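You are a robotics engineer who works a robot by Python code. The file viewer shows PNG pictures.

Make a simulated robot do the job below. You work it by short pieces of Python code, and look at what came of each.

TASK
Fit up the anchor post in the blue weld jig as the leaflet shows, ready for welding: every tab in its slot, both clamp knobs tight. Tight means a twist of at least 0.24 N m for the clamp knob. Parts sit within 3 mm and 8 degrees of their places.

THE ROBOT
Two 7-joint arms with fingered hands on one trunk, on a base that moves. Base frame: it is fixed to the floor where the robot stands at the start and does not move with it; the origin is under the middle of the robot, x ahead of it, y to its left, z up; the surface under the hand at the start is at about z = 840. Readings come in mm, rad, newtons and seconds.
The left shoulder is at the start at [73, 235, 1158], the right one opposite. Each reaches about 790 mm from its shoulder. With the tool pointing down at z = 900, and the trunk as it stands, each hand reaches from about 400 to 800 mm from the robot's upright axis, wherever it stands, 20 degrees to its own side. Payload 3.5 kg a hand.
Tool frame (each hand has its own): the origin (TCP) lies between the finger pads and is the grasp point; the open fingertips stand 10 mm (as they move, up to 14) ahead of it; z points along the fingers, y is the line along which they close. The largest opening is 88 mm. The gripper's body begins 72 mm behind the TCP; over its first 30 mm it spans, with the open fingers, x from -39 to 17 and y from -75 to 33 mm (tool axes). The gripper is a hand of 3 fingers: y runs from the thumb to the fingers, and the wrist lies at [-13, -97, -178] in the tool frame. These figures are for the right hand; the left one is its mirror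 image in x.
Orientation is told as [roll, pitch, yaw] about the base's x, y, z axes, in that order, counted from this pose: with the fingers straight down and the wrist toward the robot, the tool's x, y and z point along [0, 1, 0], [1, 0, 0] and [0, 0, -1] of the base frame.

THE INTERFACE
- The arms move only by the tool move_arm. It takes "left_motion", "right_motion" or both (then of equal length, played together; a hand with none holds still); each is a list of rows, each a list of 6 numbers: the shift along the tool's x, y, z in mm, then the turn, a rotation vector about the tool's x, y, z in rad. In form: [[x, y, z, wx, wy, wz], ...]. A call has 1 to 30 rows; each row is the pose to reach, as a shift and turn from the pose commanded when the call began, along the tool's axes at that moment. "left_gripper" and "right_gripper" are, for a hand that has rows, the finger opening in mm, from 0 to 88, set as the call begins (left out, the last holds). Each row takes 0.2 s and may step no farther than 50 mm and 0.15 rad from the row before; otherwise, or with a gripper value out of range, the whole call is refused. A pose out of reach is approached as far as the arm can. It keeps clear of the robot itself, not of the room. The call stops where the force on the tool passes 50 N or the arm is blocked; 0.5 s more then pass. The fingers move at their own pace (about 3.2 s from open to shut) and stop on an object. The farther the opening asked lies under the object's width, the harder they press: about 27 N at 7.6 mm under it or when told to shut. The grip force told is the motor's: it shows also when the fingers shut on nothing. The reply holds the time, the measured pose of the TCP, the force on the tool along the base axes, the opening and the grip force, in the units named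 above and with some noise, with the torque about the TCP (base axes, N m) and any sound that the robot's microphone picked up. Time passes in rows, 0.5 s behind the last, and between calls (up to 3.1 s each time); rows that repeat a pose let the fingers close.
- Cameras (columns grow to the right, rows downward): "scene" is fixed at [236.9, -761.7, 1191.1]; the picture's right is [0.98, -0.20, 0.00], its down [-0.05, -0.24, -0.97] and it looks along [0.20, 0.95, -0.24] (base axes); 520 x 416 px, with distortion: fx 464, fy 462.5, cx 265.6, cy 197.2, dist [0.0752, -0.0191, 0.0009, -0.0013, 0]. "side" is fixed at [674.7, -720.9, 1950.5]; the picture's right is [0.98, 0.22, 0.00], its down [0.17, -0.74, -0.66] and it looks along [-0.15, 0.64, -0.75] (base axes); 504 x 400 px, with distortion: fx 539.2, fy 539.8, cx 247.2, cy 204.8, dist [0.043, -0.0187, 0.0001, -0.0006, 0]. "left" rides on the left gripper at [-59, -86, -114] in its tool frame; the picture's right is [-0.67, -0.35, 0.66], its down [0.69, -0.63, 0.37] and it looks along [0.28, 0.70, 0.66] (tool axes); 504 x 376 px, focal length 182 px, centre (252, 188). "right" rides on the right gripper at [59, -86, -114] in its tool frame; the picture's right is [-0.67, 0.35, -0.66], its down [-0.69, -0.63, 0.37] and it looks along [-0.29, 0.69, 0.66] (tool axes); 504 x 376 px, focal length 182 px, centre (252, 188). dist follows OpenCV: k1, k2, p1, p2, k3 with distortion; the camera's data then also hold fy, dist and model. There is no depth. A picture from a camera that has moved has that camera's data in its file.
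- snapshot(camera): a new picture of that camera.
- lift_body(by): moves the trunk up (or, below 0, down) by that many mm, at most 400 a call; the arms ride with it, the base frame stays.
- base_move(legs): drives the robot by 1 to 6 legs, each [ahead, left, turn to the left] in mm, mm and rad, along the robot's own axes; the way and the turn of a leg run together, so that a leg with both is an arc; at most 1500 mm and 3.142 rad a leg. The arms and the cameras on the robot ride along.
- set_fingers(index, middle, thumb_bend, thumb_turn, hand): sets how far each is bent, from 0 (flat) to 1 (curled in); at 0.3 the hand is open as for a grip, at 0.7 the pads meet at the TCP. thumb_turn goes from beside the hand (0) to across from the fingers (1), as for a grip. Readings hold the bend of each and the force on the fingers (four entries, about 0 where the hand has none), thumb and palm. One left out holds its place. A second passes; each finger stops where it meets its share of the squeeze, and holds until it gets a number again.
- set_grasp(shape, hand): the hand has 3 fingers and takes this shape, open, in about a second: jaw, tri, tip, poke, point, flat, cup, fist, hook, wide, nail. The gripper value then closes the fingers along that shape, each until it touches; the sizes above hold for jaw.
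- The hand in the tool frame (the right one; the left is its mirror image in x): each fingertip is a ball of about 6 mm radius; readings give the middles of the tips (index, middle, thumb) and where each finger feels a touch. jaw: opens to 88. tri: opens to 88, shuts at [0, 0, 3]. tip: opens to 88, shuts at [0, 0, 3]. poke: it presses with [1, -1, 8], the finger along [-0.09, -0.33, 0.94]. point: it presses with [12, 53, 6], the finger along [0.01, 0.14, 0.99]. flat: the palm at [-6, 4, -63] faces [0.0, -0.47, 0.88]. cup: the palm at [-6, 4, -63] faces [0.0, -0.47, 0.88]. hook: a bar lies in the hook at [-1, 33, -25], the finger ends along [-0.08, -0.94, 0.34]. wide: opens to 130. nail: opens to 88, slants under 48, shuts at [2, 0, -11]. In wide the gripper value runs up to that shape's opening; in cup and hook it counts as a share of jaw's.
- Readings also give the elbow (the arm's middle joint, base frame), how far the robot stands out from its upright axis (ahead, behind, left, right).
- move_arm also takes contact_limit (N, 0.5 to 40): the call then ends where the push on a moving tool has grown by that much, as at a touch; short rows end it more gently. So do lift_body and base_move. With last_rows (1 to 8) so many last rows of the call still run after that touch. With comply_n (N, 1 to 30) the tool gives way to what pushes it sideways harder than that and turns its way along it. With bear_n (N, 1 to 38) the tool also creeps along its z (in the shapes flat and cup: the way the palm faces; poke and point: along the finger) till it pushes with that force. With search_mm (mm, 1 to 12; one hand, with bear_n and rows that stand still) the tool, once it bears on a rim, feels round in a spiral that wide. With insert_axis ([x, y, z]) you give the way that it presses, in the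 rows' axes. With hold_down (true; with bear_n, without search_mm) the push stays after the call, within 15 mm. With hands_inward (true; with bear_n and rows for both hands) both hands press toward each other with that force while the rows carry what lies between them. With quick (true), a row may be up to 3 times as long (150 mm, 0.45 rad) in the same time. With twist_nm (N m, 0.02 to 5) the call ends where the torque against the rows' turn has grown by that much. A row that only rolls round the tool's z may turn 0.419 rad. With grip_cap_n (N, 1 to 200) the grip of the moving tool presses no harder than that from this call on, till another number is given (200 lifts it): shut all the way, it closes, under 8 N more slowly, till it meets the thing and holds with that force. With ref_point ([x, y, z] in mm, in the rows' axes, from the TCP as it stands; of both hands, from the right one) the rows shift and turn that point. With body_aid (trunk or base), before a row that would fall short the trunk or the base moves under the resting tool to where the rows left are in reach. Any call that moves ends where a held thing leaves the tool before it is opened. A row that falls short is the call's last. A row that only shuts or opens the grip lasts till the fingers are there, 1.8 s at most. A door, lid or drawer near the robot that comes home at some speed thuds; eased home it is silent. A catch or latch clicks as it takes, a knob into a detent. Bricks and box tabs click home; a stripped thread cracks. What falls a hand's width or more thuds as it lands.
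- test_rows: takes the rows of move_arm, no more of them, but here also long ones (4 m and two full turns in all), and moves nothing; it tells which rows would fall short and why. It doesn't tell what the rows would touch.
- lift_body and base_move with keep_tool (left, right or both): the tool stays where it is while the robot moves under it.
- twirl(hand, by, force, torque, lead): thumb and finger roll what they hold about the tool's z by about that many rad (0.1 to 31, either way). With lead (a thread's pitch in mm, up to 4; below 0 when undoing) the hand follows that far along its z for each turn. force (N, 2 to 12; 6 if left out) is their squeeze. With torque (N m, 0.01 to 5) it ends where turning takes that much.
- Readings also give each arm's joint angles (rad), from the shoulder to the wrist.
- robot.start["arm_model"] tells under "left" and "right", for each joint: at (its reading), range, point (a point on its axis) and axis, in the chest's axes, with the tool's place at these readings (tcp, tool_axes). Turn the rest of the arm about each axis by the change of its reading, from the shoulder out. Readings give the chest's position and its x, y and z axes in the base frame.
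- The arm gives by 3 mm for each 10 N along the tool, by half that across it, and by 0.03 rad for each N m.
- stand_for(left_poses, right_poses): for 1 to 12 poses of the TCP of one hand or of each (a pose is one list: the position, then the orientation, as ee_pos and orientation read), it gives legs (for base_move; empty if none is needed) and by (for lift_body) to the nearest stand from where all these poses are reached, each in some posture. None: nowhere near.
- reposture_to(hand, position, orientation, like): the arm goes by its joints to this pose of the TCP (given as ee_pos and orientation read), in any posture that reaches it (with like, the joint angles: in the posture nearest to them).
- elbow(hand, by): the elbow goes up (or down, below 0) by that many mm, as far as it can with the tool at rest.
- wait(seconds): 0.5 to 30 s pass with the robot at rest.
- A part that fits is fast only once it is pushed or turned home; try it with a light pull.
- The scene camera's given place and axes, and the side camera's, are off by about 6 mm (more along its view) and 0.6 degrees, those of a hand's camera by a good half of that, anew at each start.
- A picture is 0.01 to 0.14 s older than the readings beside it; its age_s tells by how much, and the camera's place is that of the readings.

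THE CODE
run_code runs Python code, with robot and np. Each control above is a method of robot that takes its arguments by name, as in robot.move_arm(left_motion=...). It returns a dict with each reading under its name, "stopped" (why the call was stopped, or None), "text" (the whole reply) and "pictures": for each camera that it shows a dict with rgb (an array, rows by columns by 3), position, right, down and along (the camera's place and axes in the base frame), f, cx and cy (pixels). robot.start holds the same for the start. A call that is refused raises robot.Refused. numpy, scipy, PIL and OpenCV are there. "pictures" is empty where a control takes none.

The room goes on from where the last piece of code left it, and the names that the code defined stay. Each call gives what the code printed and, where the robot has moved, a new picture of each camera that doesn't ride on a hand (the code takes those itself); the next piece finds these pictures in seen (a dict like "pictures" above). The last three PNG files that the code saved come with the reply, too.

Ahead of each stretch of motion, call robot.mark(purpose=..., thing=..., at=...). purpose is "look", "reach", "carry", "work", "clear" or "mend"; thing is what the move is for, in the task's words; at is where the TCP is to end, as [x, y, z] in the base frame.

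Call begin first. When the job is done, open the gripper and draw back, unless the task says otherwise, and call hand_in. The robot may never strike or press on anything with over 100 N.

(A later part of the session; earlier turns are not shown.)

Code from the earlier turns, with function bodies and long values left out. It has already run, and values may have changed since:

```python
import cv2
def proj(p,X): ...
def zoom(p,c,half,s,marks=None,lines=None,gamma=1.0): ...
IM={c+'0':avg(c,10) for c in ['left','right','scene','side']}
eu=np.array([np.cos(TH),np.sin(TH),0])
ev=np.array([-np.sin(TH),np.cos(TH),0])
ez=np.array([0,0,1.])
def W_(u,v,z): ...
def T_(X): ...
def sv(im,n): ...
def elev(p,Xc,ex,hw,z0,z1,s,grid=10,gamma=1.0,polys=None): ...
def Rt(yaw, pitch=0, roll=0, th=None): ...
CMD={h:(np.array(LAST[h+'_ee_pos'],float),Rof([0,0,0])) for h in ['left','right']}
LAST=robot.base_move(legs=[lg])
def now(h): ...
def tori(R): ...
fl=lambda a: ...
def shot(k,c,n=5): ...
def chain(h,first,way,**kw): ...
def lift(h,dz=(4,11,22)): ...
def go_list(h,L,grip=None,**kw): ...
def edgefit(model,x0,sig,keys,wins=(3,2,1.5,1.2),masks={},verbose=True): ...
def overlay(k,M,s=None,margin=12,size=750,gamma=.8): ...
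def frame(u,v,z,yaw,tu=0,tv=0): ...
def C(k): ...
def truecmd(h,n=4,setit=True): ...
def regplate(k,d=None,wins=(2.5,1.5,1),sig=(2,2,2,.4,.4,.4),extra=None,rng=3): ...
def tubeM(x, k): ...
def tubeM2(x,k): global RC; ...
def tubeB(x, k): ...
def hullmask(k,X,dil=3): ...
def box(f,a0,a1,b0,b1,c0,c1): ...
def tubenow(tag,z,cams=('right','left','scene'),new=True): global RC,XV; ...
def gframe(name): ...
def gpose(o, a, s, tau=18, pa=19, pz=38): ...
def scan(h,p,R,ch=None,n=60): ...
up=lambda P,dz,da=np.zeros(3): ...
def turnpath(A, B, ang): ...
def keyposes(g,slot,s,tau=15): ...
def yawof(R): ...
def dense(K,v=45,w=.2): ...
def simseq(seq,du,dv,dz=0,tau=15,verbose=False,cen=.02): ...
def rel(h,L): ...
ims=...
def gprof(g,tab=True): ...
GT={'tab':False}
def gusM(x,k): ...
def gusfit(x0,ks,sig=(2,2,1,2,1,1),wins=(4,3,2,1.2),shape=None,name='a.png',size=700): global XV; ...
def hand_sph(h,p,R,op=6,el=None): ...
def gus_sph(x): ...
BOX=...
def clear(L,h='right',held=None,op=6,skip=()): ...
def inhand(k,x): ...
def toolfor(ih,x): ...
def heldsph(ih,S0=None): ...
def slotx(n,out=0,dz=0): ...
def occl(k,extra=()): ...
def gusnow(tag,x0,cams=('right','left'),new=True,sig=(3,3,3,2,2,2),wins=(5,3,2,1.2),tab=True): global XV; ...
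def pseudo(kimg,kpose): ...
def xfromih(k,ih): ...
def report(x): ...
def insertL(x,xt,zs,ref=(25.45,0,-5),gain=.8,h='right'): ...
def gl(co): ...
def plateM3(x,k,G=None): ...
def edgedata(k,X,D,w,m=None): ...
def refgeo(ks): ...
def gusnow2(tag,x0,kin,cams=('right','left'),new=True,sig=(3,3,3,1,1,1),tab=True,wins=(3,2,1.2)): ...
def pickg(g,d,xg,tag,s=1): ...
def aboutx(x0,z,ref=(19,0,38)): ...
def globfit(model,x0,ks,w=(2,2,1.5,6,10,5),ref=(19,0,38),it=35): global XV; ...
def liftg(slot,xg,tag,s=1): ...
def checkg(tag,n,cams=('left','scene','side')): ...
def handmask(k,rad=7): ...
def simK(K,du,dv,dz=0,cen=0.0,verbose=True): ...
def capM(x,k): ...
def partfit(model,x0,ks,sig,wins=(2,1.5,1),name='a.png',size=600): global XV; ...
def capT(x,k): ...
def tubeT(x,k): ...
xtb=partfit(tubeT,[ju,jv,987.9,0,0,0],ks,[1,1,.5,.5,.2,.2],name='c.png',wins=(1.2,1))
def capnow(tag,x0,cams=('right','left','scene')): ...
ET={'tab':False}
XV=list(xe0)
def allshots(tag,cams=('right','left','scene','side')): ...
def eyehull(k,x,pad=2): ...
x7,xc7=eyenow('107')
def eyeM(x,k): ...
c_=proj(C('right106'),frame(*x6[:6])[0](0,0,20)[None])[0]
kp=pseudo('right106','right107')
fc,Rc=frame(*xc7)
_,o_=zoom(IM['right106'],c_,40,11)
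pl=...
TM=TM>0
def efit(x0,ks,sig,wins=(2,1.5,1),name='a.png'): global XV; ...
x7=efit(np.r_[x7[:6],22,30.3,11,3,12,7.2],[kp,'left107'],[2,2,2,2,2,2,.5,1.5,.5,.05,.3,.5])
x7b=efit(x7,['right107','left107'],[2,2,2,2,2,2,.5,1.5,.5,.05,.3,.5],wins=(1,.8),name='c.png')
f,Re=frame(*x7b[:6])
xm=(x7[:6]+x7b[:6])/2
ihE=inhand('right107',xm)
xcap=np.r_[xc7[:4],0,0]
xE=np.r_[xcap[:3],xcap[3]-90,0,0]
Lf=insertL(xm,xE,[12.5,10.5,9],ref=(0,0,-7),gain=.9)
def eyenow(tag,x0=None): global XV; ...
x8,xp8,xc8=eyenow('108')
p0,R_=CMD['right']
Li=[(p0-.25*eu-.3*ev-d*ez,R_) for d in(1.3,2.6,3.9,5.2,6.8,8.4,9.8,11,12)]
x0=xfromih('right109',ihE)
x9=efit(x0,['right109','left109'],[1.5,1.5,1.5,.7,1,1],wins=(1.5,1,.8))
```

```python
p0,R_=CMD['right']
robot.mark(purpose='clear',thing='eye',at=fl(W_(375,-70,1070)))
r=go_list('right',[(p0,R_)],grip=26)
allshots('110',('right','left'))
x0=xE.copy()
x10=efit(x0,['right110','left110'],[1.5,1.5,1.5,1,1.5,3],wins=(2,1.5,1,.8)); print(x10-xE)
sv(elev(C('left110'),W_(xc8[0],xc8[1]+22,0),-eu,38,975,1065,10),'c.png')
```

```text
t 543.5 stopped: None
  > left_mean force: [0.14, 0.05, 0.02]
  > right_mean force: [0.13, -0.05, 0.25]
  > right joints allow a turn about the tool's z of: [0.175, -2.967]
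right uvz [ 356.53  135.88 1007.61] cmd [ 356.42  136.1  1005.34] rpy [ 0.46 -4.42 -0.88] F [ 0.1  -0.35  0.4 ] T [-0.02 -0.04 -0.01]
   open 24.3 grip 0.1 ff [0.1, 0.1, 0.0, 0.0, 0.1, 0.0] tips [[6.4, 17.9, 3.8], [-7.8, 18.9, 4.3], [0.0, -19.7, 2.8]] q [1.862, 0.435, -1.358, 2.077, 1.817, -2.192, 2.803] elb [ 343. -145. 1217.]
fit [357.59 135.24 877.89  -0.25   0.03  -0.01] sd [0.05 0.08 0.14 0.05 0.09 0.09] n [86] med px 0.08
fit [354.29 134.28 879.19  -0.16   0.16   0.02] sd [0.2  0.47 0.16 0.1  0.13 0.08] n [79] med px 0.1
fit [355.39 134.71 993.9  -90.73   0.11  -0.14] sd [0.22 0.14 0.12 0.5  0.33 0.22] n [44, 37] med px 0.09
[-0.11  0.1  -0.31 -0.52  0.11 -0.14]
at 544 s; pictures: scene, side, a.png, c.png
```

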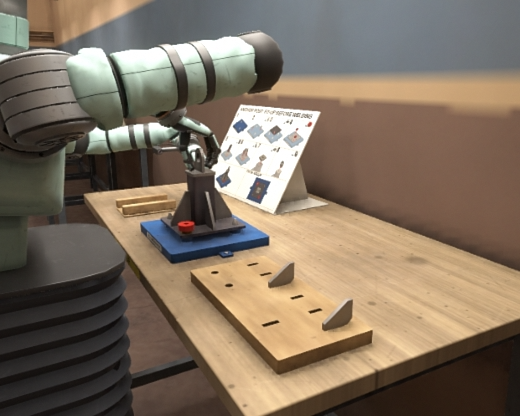

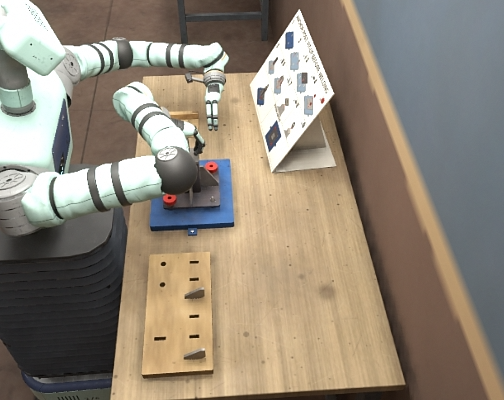

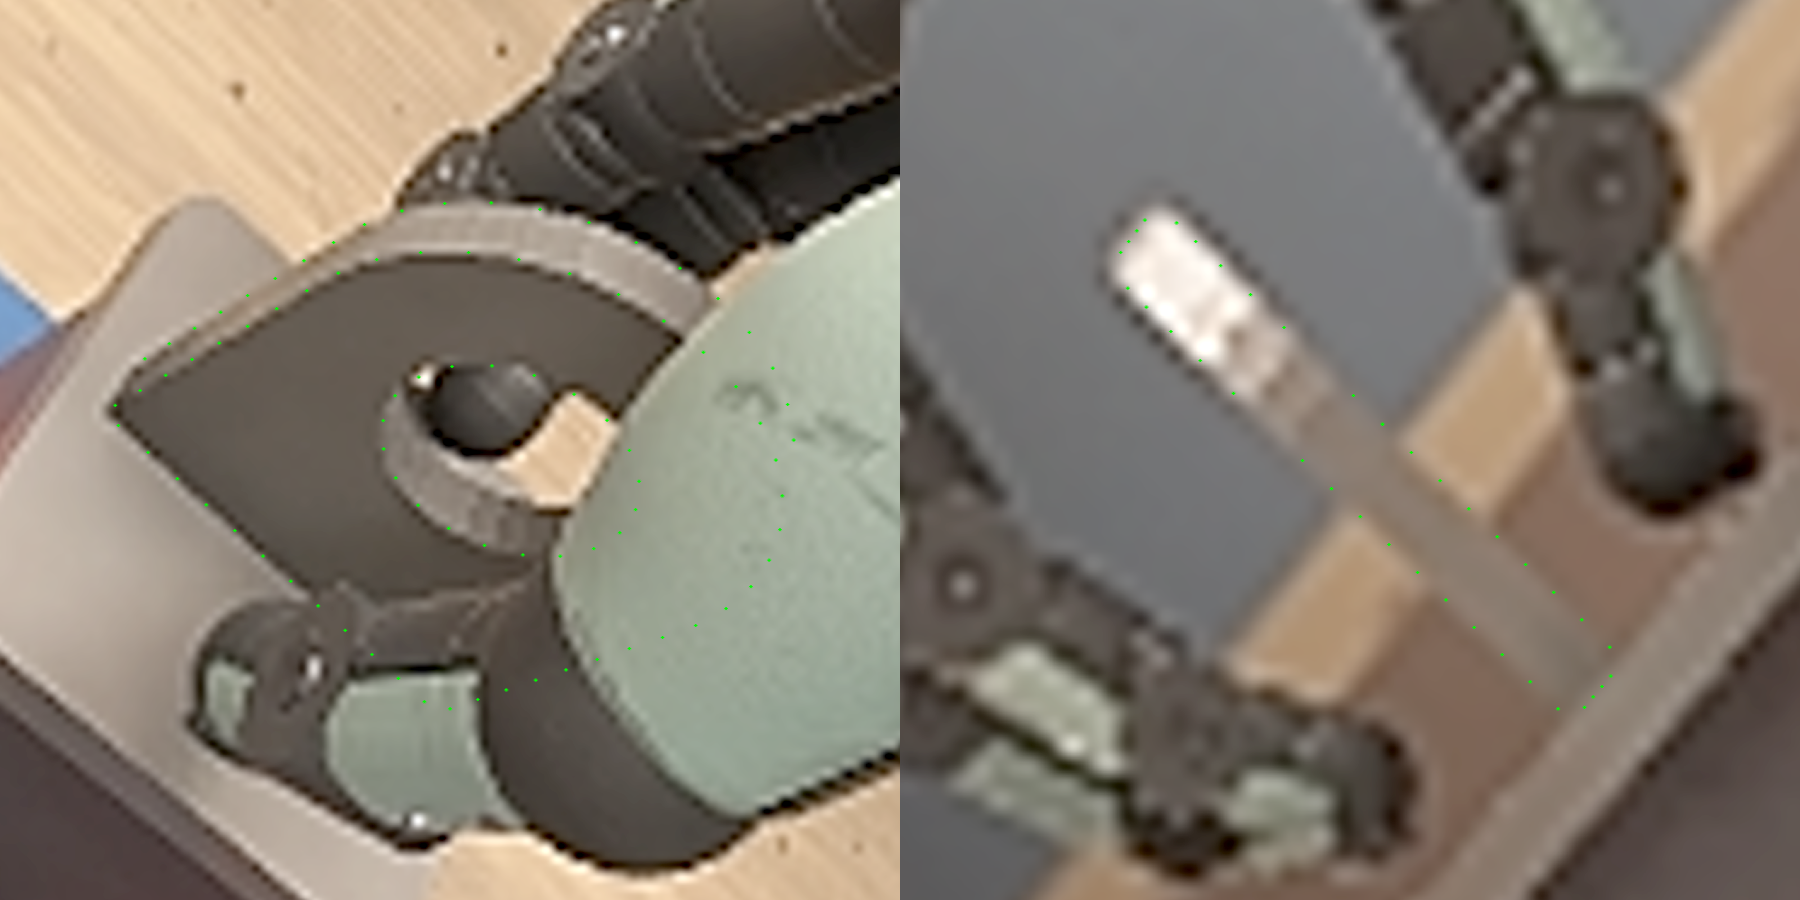

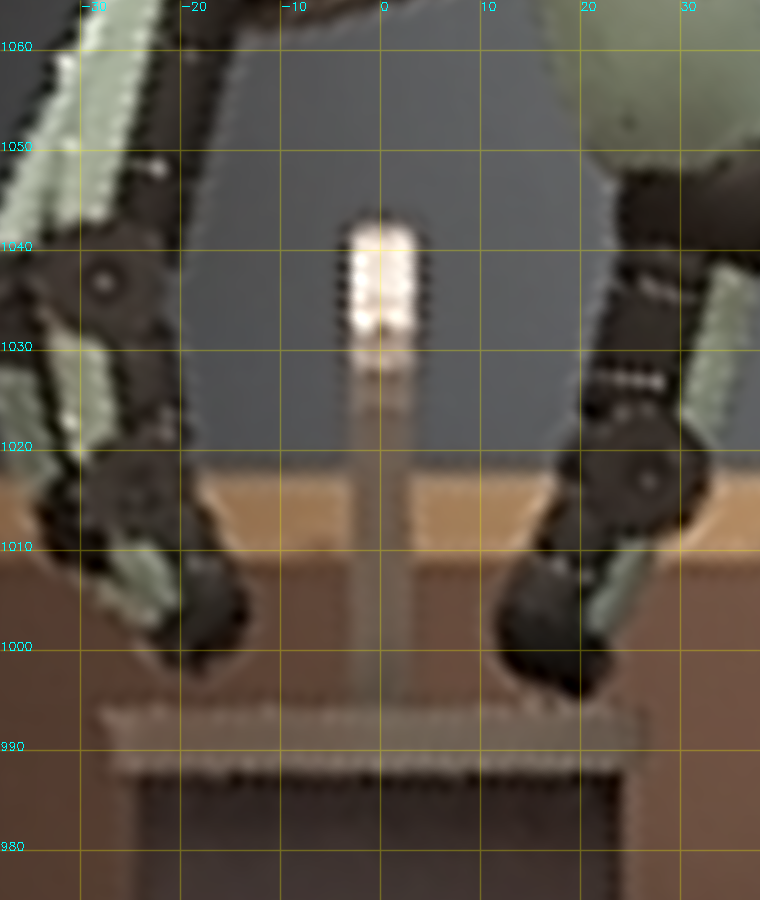

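```python
BOX['eye']=(352,359,112,157,994,1047)
first=lift('right',(4,13,27))
Lw=chain('right',first,[(W_(357,128,1068),Rt(0,-3)),(W_(385,-90,1060),Rt(35))],v=36,w=.11,blend=25)
res=clear(Lw,op=26)
assert res.get(('hand','eye'),(40,))[0]>4
robot.mark(purpose='clear',thing='eye',at=fl(Lw[-1][0]))
r=go_list('right',Lw,grip=50)
for c_ in('right','left','scene','side'): shot(c_+'111',c_,9)
cc=W_(355,134.7,940)[None]
sv(np.hstack([zoom(IM[k],proj(C(k),cc)[0],h_,450/h_,gamma=.75)[0] for k,h_ in(('scene111',70),('side111',60))]),'a.png')
sv(np.hstack([zoom(IM[k],proj(C(k),cc)[0],h_,450/h_,gamma=.7)[0] for k,h_ in(('left111',95),('right111',120))]),'b.png')
```

```text
rows 13 margin 0.15 j2 1.19 q [ 1.06  1.19 -0.44  2.32  1.9  -1.78  1.22] {('hand', 'tube'): (4, 0), ('hand', 'eye'): (7, 0)}
t 546.6 stopped: None
  > right joints allow a turn about the tool's z of: [1.222, -1.571]
right uvz [ 382.84  -93.35 1060.69] cmd [ 385.  -90. 1060.] rpy [-0.09 -0.11 34.82] F [0.65 0.43 0.  ] T [ 0.03  0.03 -0.02]
   open 49.3 grip 0.0 ff [0.1, 0.0, 0.0, 0.0, 0.1, 0.0] tips [[6.5, 30.5, 4.0], [-8.0, 31.1, 4.1], [-0.1, -31.8, 2.9]] q [1.044, 1.182, -0.403, 2.337, 1.925, -1.815, 1.236] elb [ 226. -404. 1117.]
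Traceback (most recent call last):
  File "code200", line 11, in <module>
    sv(np.hstack([zoom(IM[k],proj(C(k),cc)[0],h_,450/h_,gamma=.7)[0] for k,h_ in(('left111',95),('right111',120))]),'b.png')
       ~~~~~~~~~^^^^^^^^^^^^^^^^^^^^^^^^^^^^^^^^^^^^^^^^^^^^^^^^^^^^^^^^^^^^^^^^^^^^^^^^^^^^^^^^^^^^^^^^^^^^^^^^^^^
ValueError: all the input array dimensions except for the concatenation axis must match exactly, but along dimension 0, the array at index 0 has size 899 and the array at index 1 has size 900
at 547 s; pictures: scene, side, a.png
```

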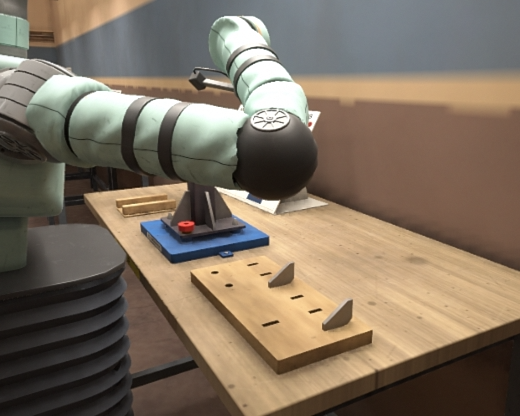

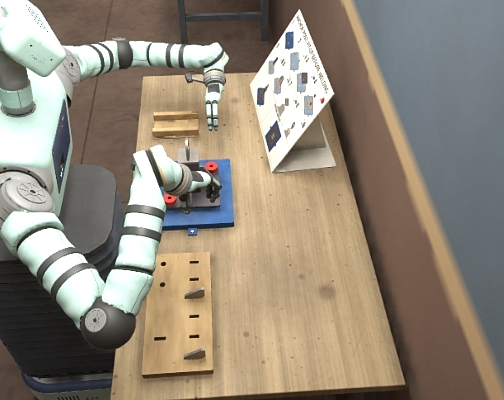

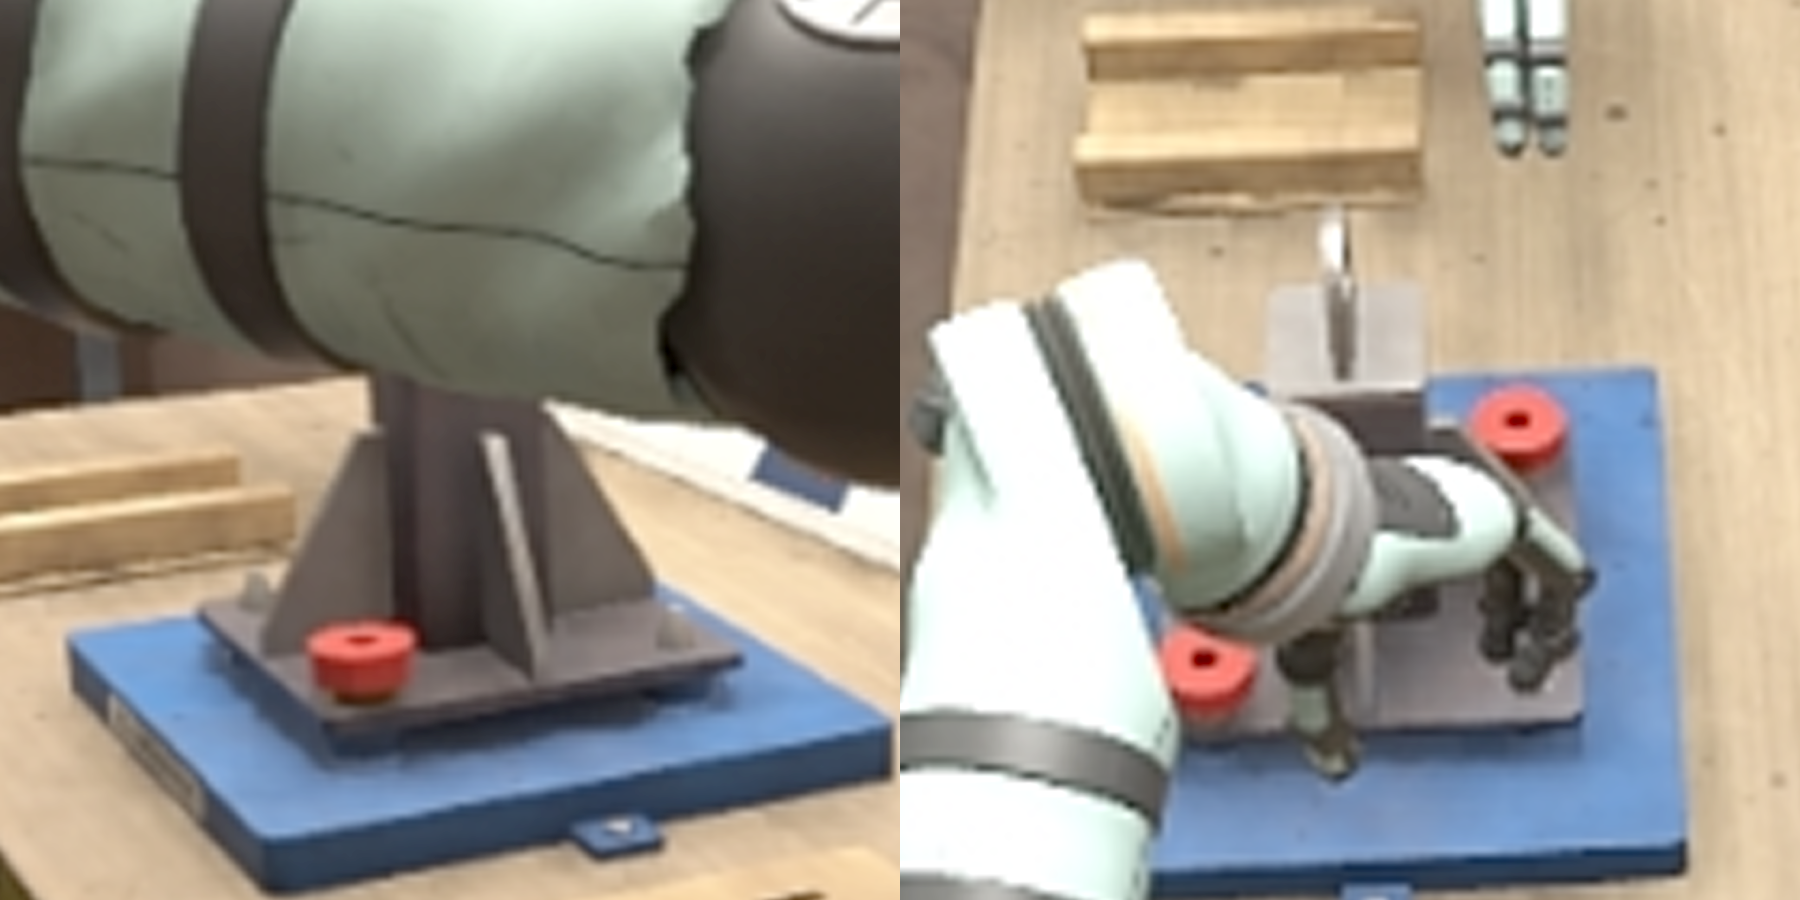

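```python
sv(np.hstack([cv2.resize(zoom(IM[k],proj(C(k),cc)[0],h_,450/h_,gamma=.7)[0],(900,900)) for k,h_ in(('left111',95),('right111',100))]),'a.png')
ims=[cv2.resize(zoom(IM['scene109'],(268,158),60,7.5)[0],(900,900)),cv2.resize(zoom(IM['left111'],(165,320),65,7)[0],(900,900))]
sv(np.hstack(ims),'b.png')
sv(cv2.resize(IM['right111']['rgb'],None,fx=3,fy=3,interpolation=cv2.INTER_CUBIC),'c.png')
```

```text
Traceback (most recent call last):
  File "code201", line 2, in <module>
    ims=[cv2.resize(zoom(IM['scene109'],(268,158),60,7.5)[0],(900,900)),cv2.resize(zoom(IM['left111'],(165,320),65,7)[0],(900,900))]
                         ~~^^^^^^^^^^^^
KeyError: 'scene109'
at 547 s; pictures: a.png
```

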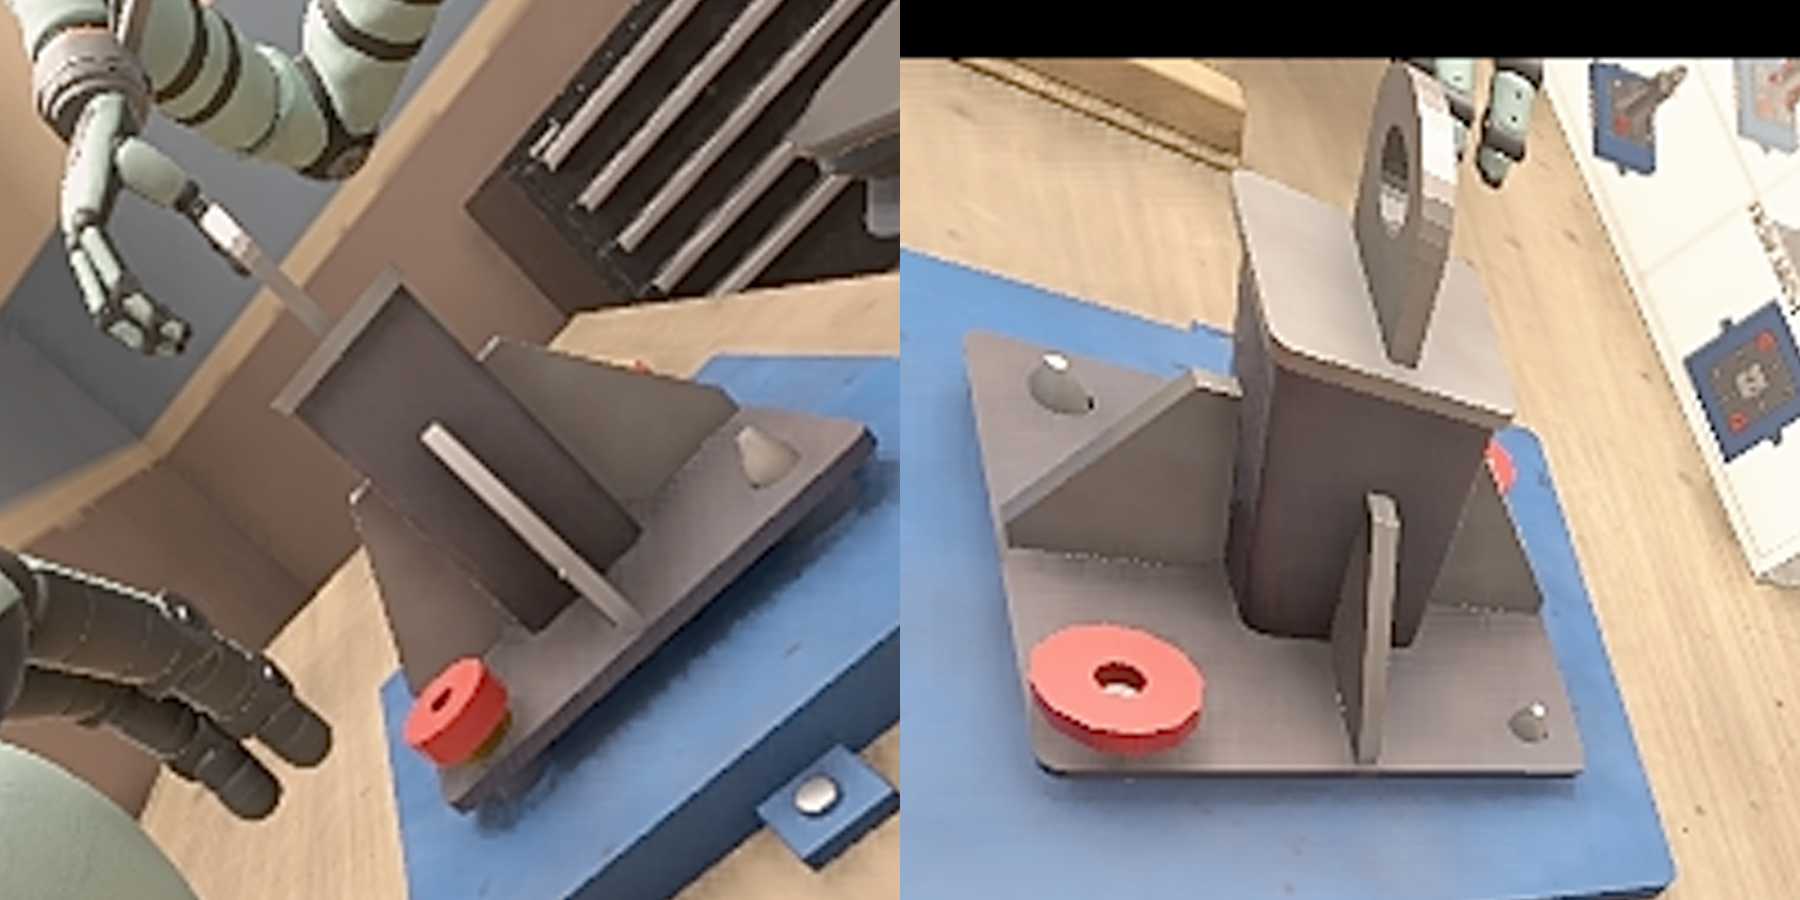

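```python
for k in('right111','left111'): regplate(k,extra=occl(k),sig=(2,2,2,.25,.25,.25))
GT['tab']=False
for n,ks_ in(('N',['right111','left111']),('R',['right111']),('L',['left111']),('F',['left111'])):
    report(gusfit(slotx(n,.3),ks_,sig=(1,1,1,1,2,2),name=None,wins=(1.5,1)))
xcf=partfit(capM,np.array(xcap[:6]),['right111','left111'],[1,1,1,1,1,1],name=None); print('cap-tube',xcf-xtb)
xef=partfit(eyeM,xE,['right111','left111'],[1,1,1,1,2,2],name=None); print('eye-place',xef-xE)
ims=[cv2.resize(zoom(IM['scene107'],(268,158),60,7.5)[0],(900,900)),cv2.resize(zoom(IM['left111'],(165,320),65,7)[0],(900,900))]
sv(np.hstack(ims),'b.png')
print(LAST['left_opening'],LAST['right_opening'],T_(now('left')[0]),T_(now('right')[0]))
```

```text
fit [355.25 136.01 875.83  -0.28  -0.13  -0.05] sd [0.07 0.17 0.25 0.06 0.09 0.12] n [96] med px 0.09
fit [355.1  134.05 879.23  -0.15   0.15   0.02] sd [0.17 0.34 0.14 0.08 0.11 0.08] n [79] med px 0.1
fit [329.41 134.36 878.16 181.06   0.02  -0.2 ] sd [0.08 0.33 0.13 0.39 0.27 0.13] n [88, 80] med px 0.11
N rel (out,side,up,rx,ry,rz) [ 1.38  0.01  0.26 -0.02  0.2   1.06] tab end [ 0.68  0.48 -5.1 ]
fit [356.4  108.81 877.62 -91.21   0.3    0.01] sd [0.23 0.66 0.87 0.21 0.85 0.22] n [81] med px 0.1
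R rel (out,side,up,rx,ry,rz) [ 0.56  0.61 -0.28 -0.01  0.3  -1.21] tab end [-0.15  0.08 -5.69]
fit [355.68 160.09 878.18  90.29  -0.75   0.39] sd [0.62 0.99 0.9  0.68 1.94 0.42] n [59] med px 0.11
L rel (out,side,up,rx,ry,rz) [0.71 0.11 0.28 0.39 0.75 0.29] tab end [-0.03  0.28 -5.32]
fit [381.45 133.88 878.27  -0.17  -1.38   0.39] sd [0.19 0.79 0.32 0.83 1.39 0.24] n [72] med px 0.13
F rel (out,side,up,rx,ry,rz) [ 0.66 -0.49  0.37 -1.38  0.39 -0.17] tab end [-0.05 -0.7  -5.08]
fit [355.55 134.27 993.81  -0.39   0.3   -0.18] sd [0.07 0.23 0.14 0.22 0.22 0.23] n [80, 28] med px 0.09
cap-tube [-0.19 -0.01  5.77  0.3   0.33 -0.44]
fit [355.35 134.58 994.   -90.84   0.53  -0.17] sd [0.11 0.44 0.18 0.14 0.5  0.14] n [76, 36] med px 0.1
eye-place [-0.15 -0.02 -0.21 -0.62  0.53 -0.17]
50.4 49.3 [421.22 318.   935.43] [ 382.84  -93.35 1060.69]
at 547 s; pictures: b.png
```

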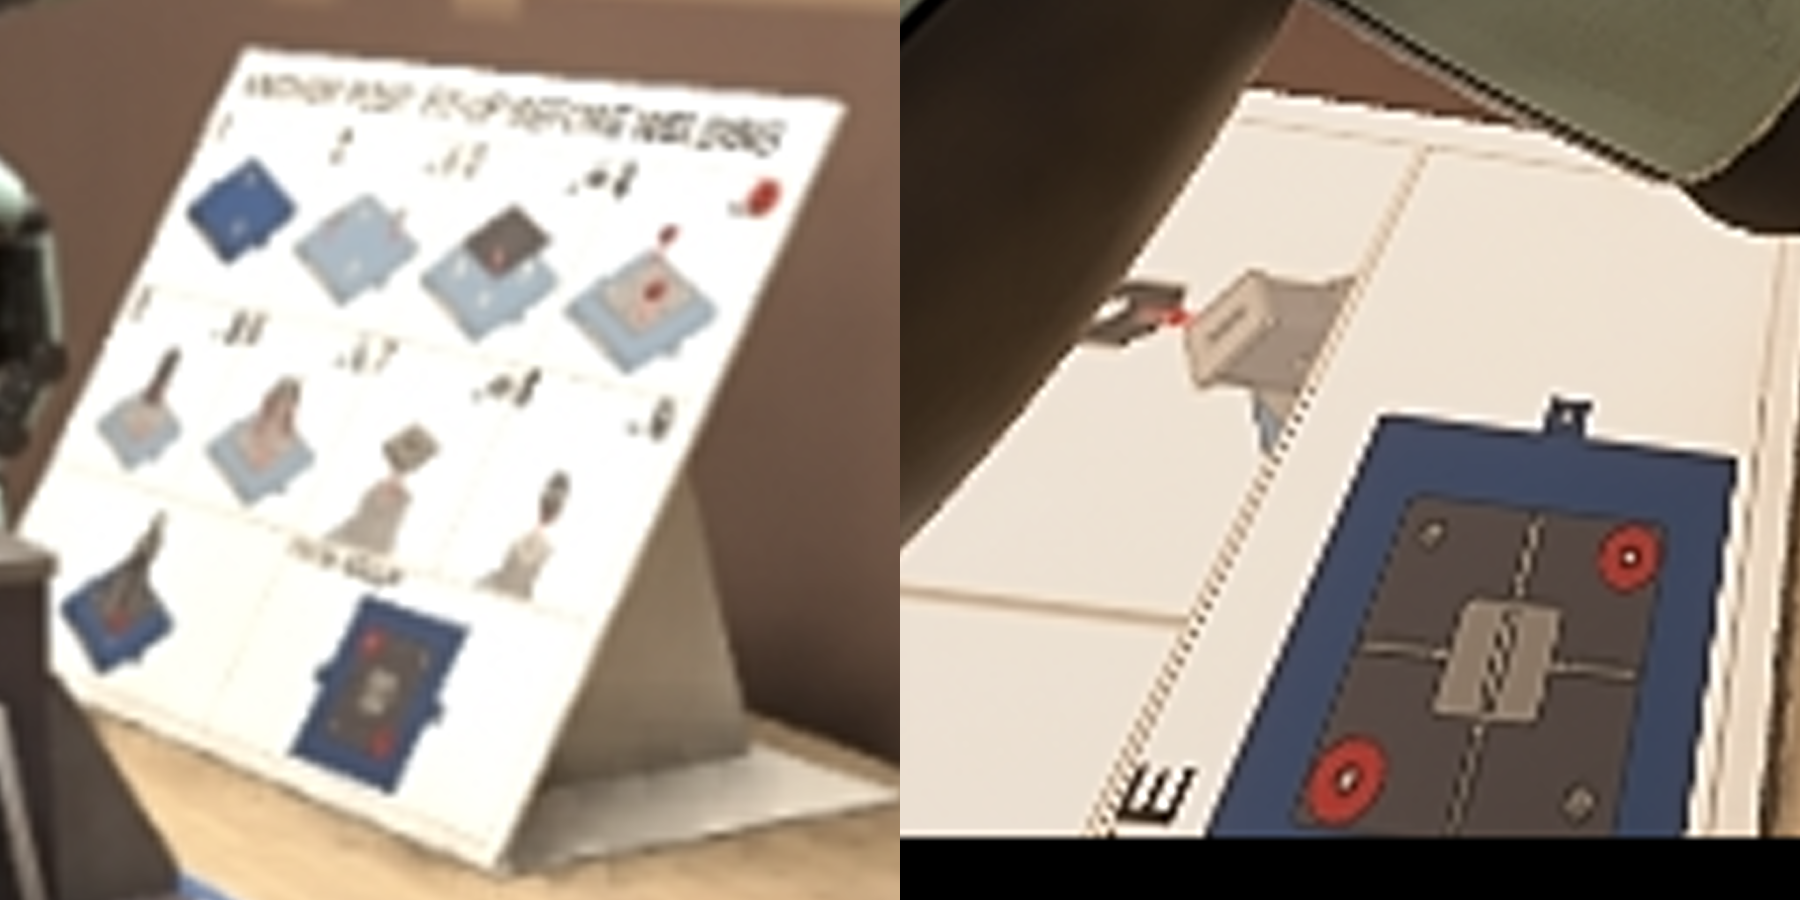

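Request:
hand_in()

```text
Handed in.
```

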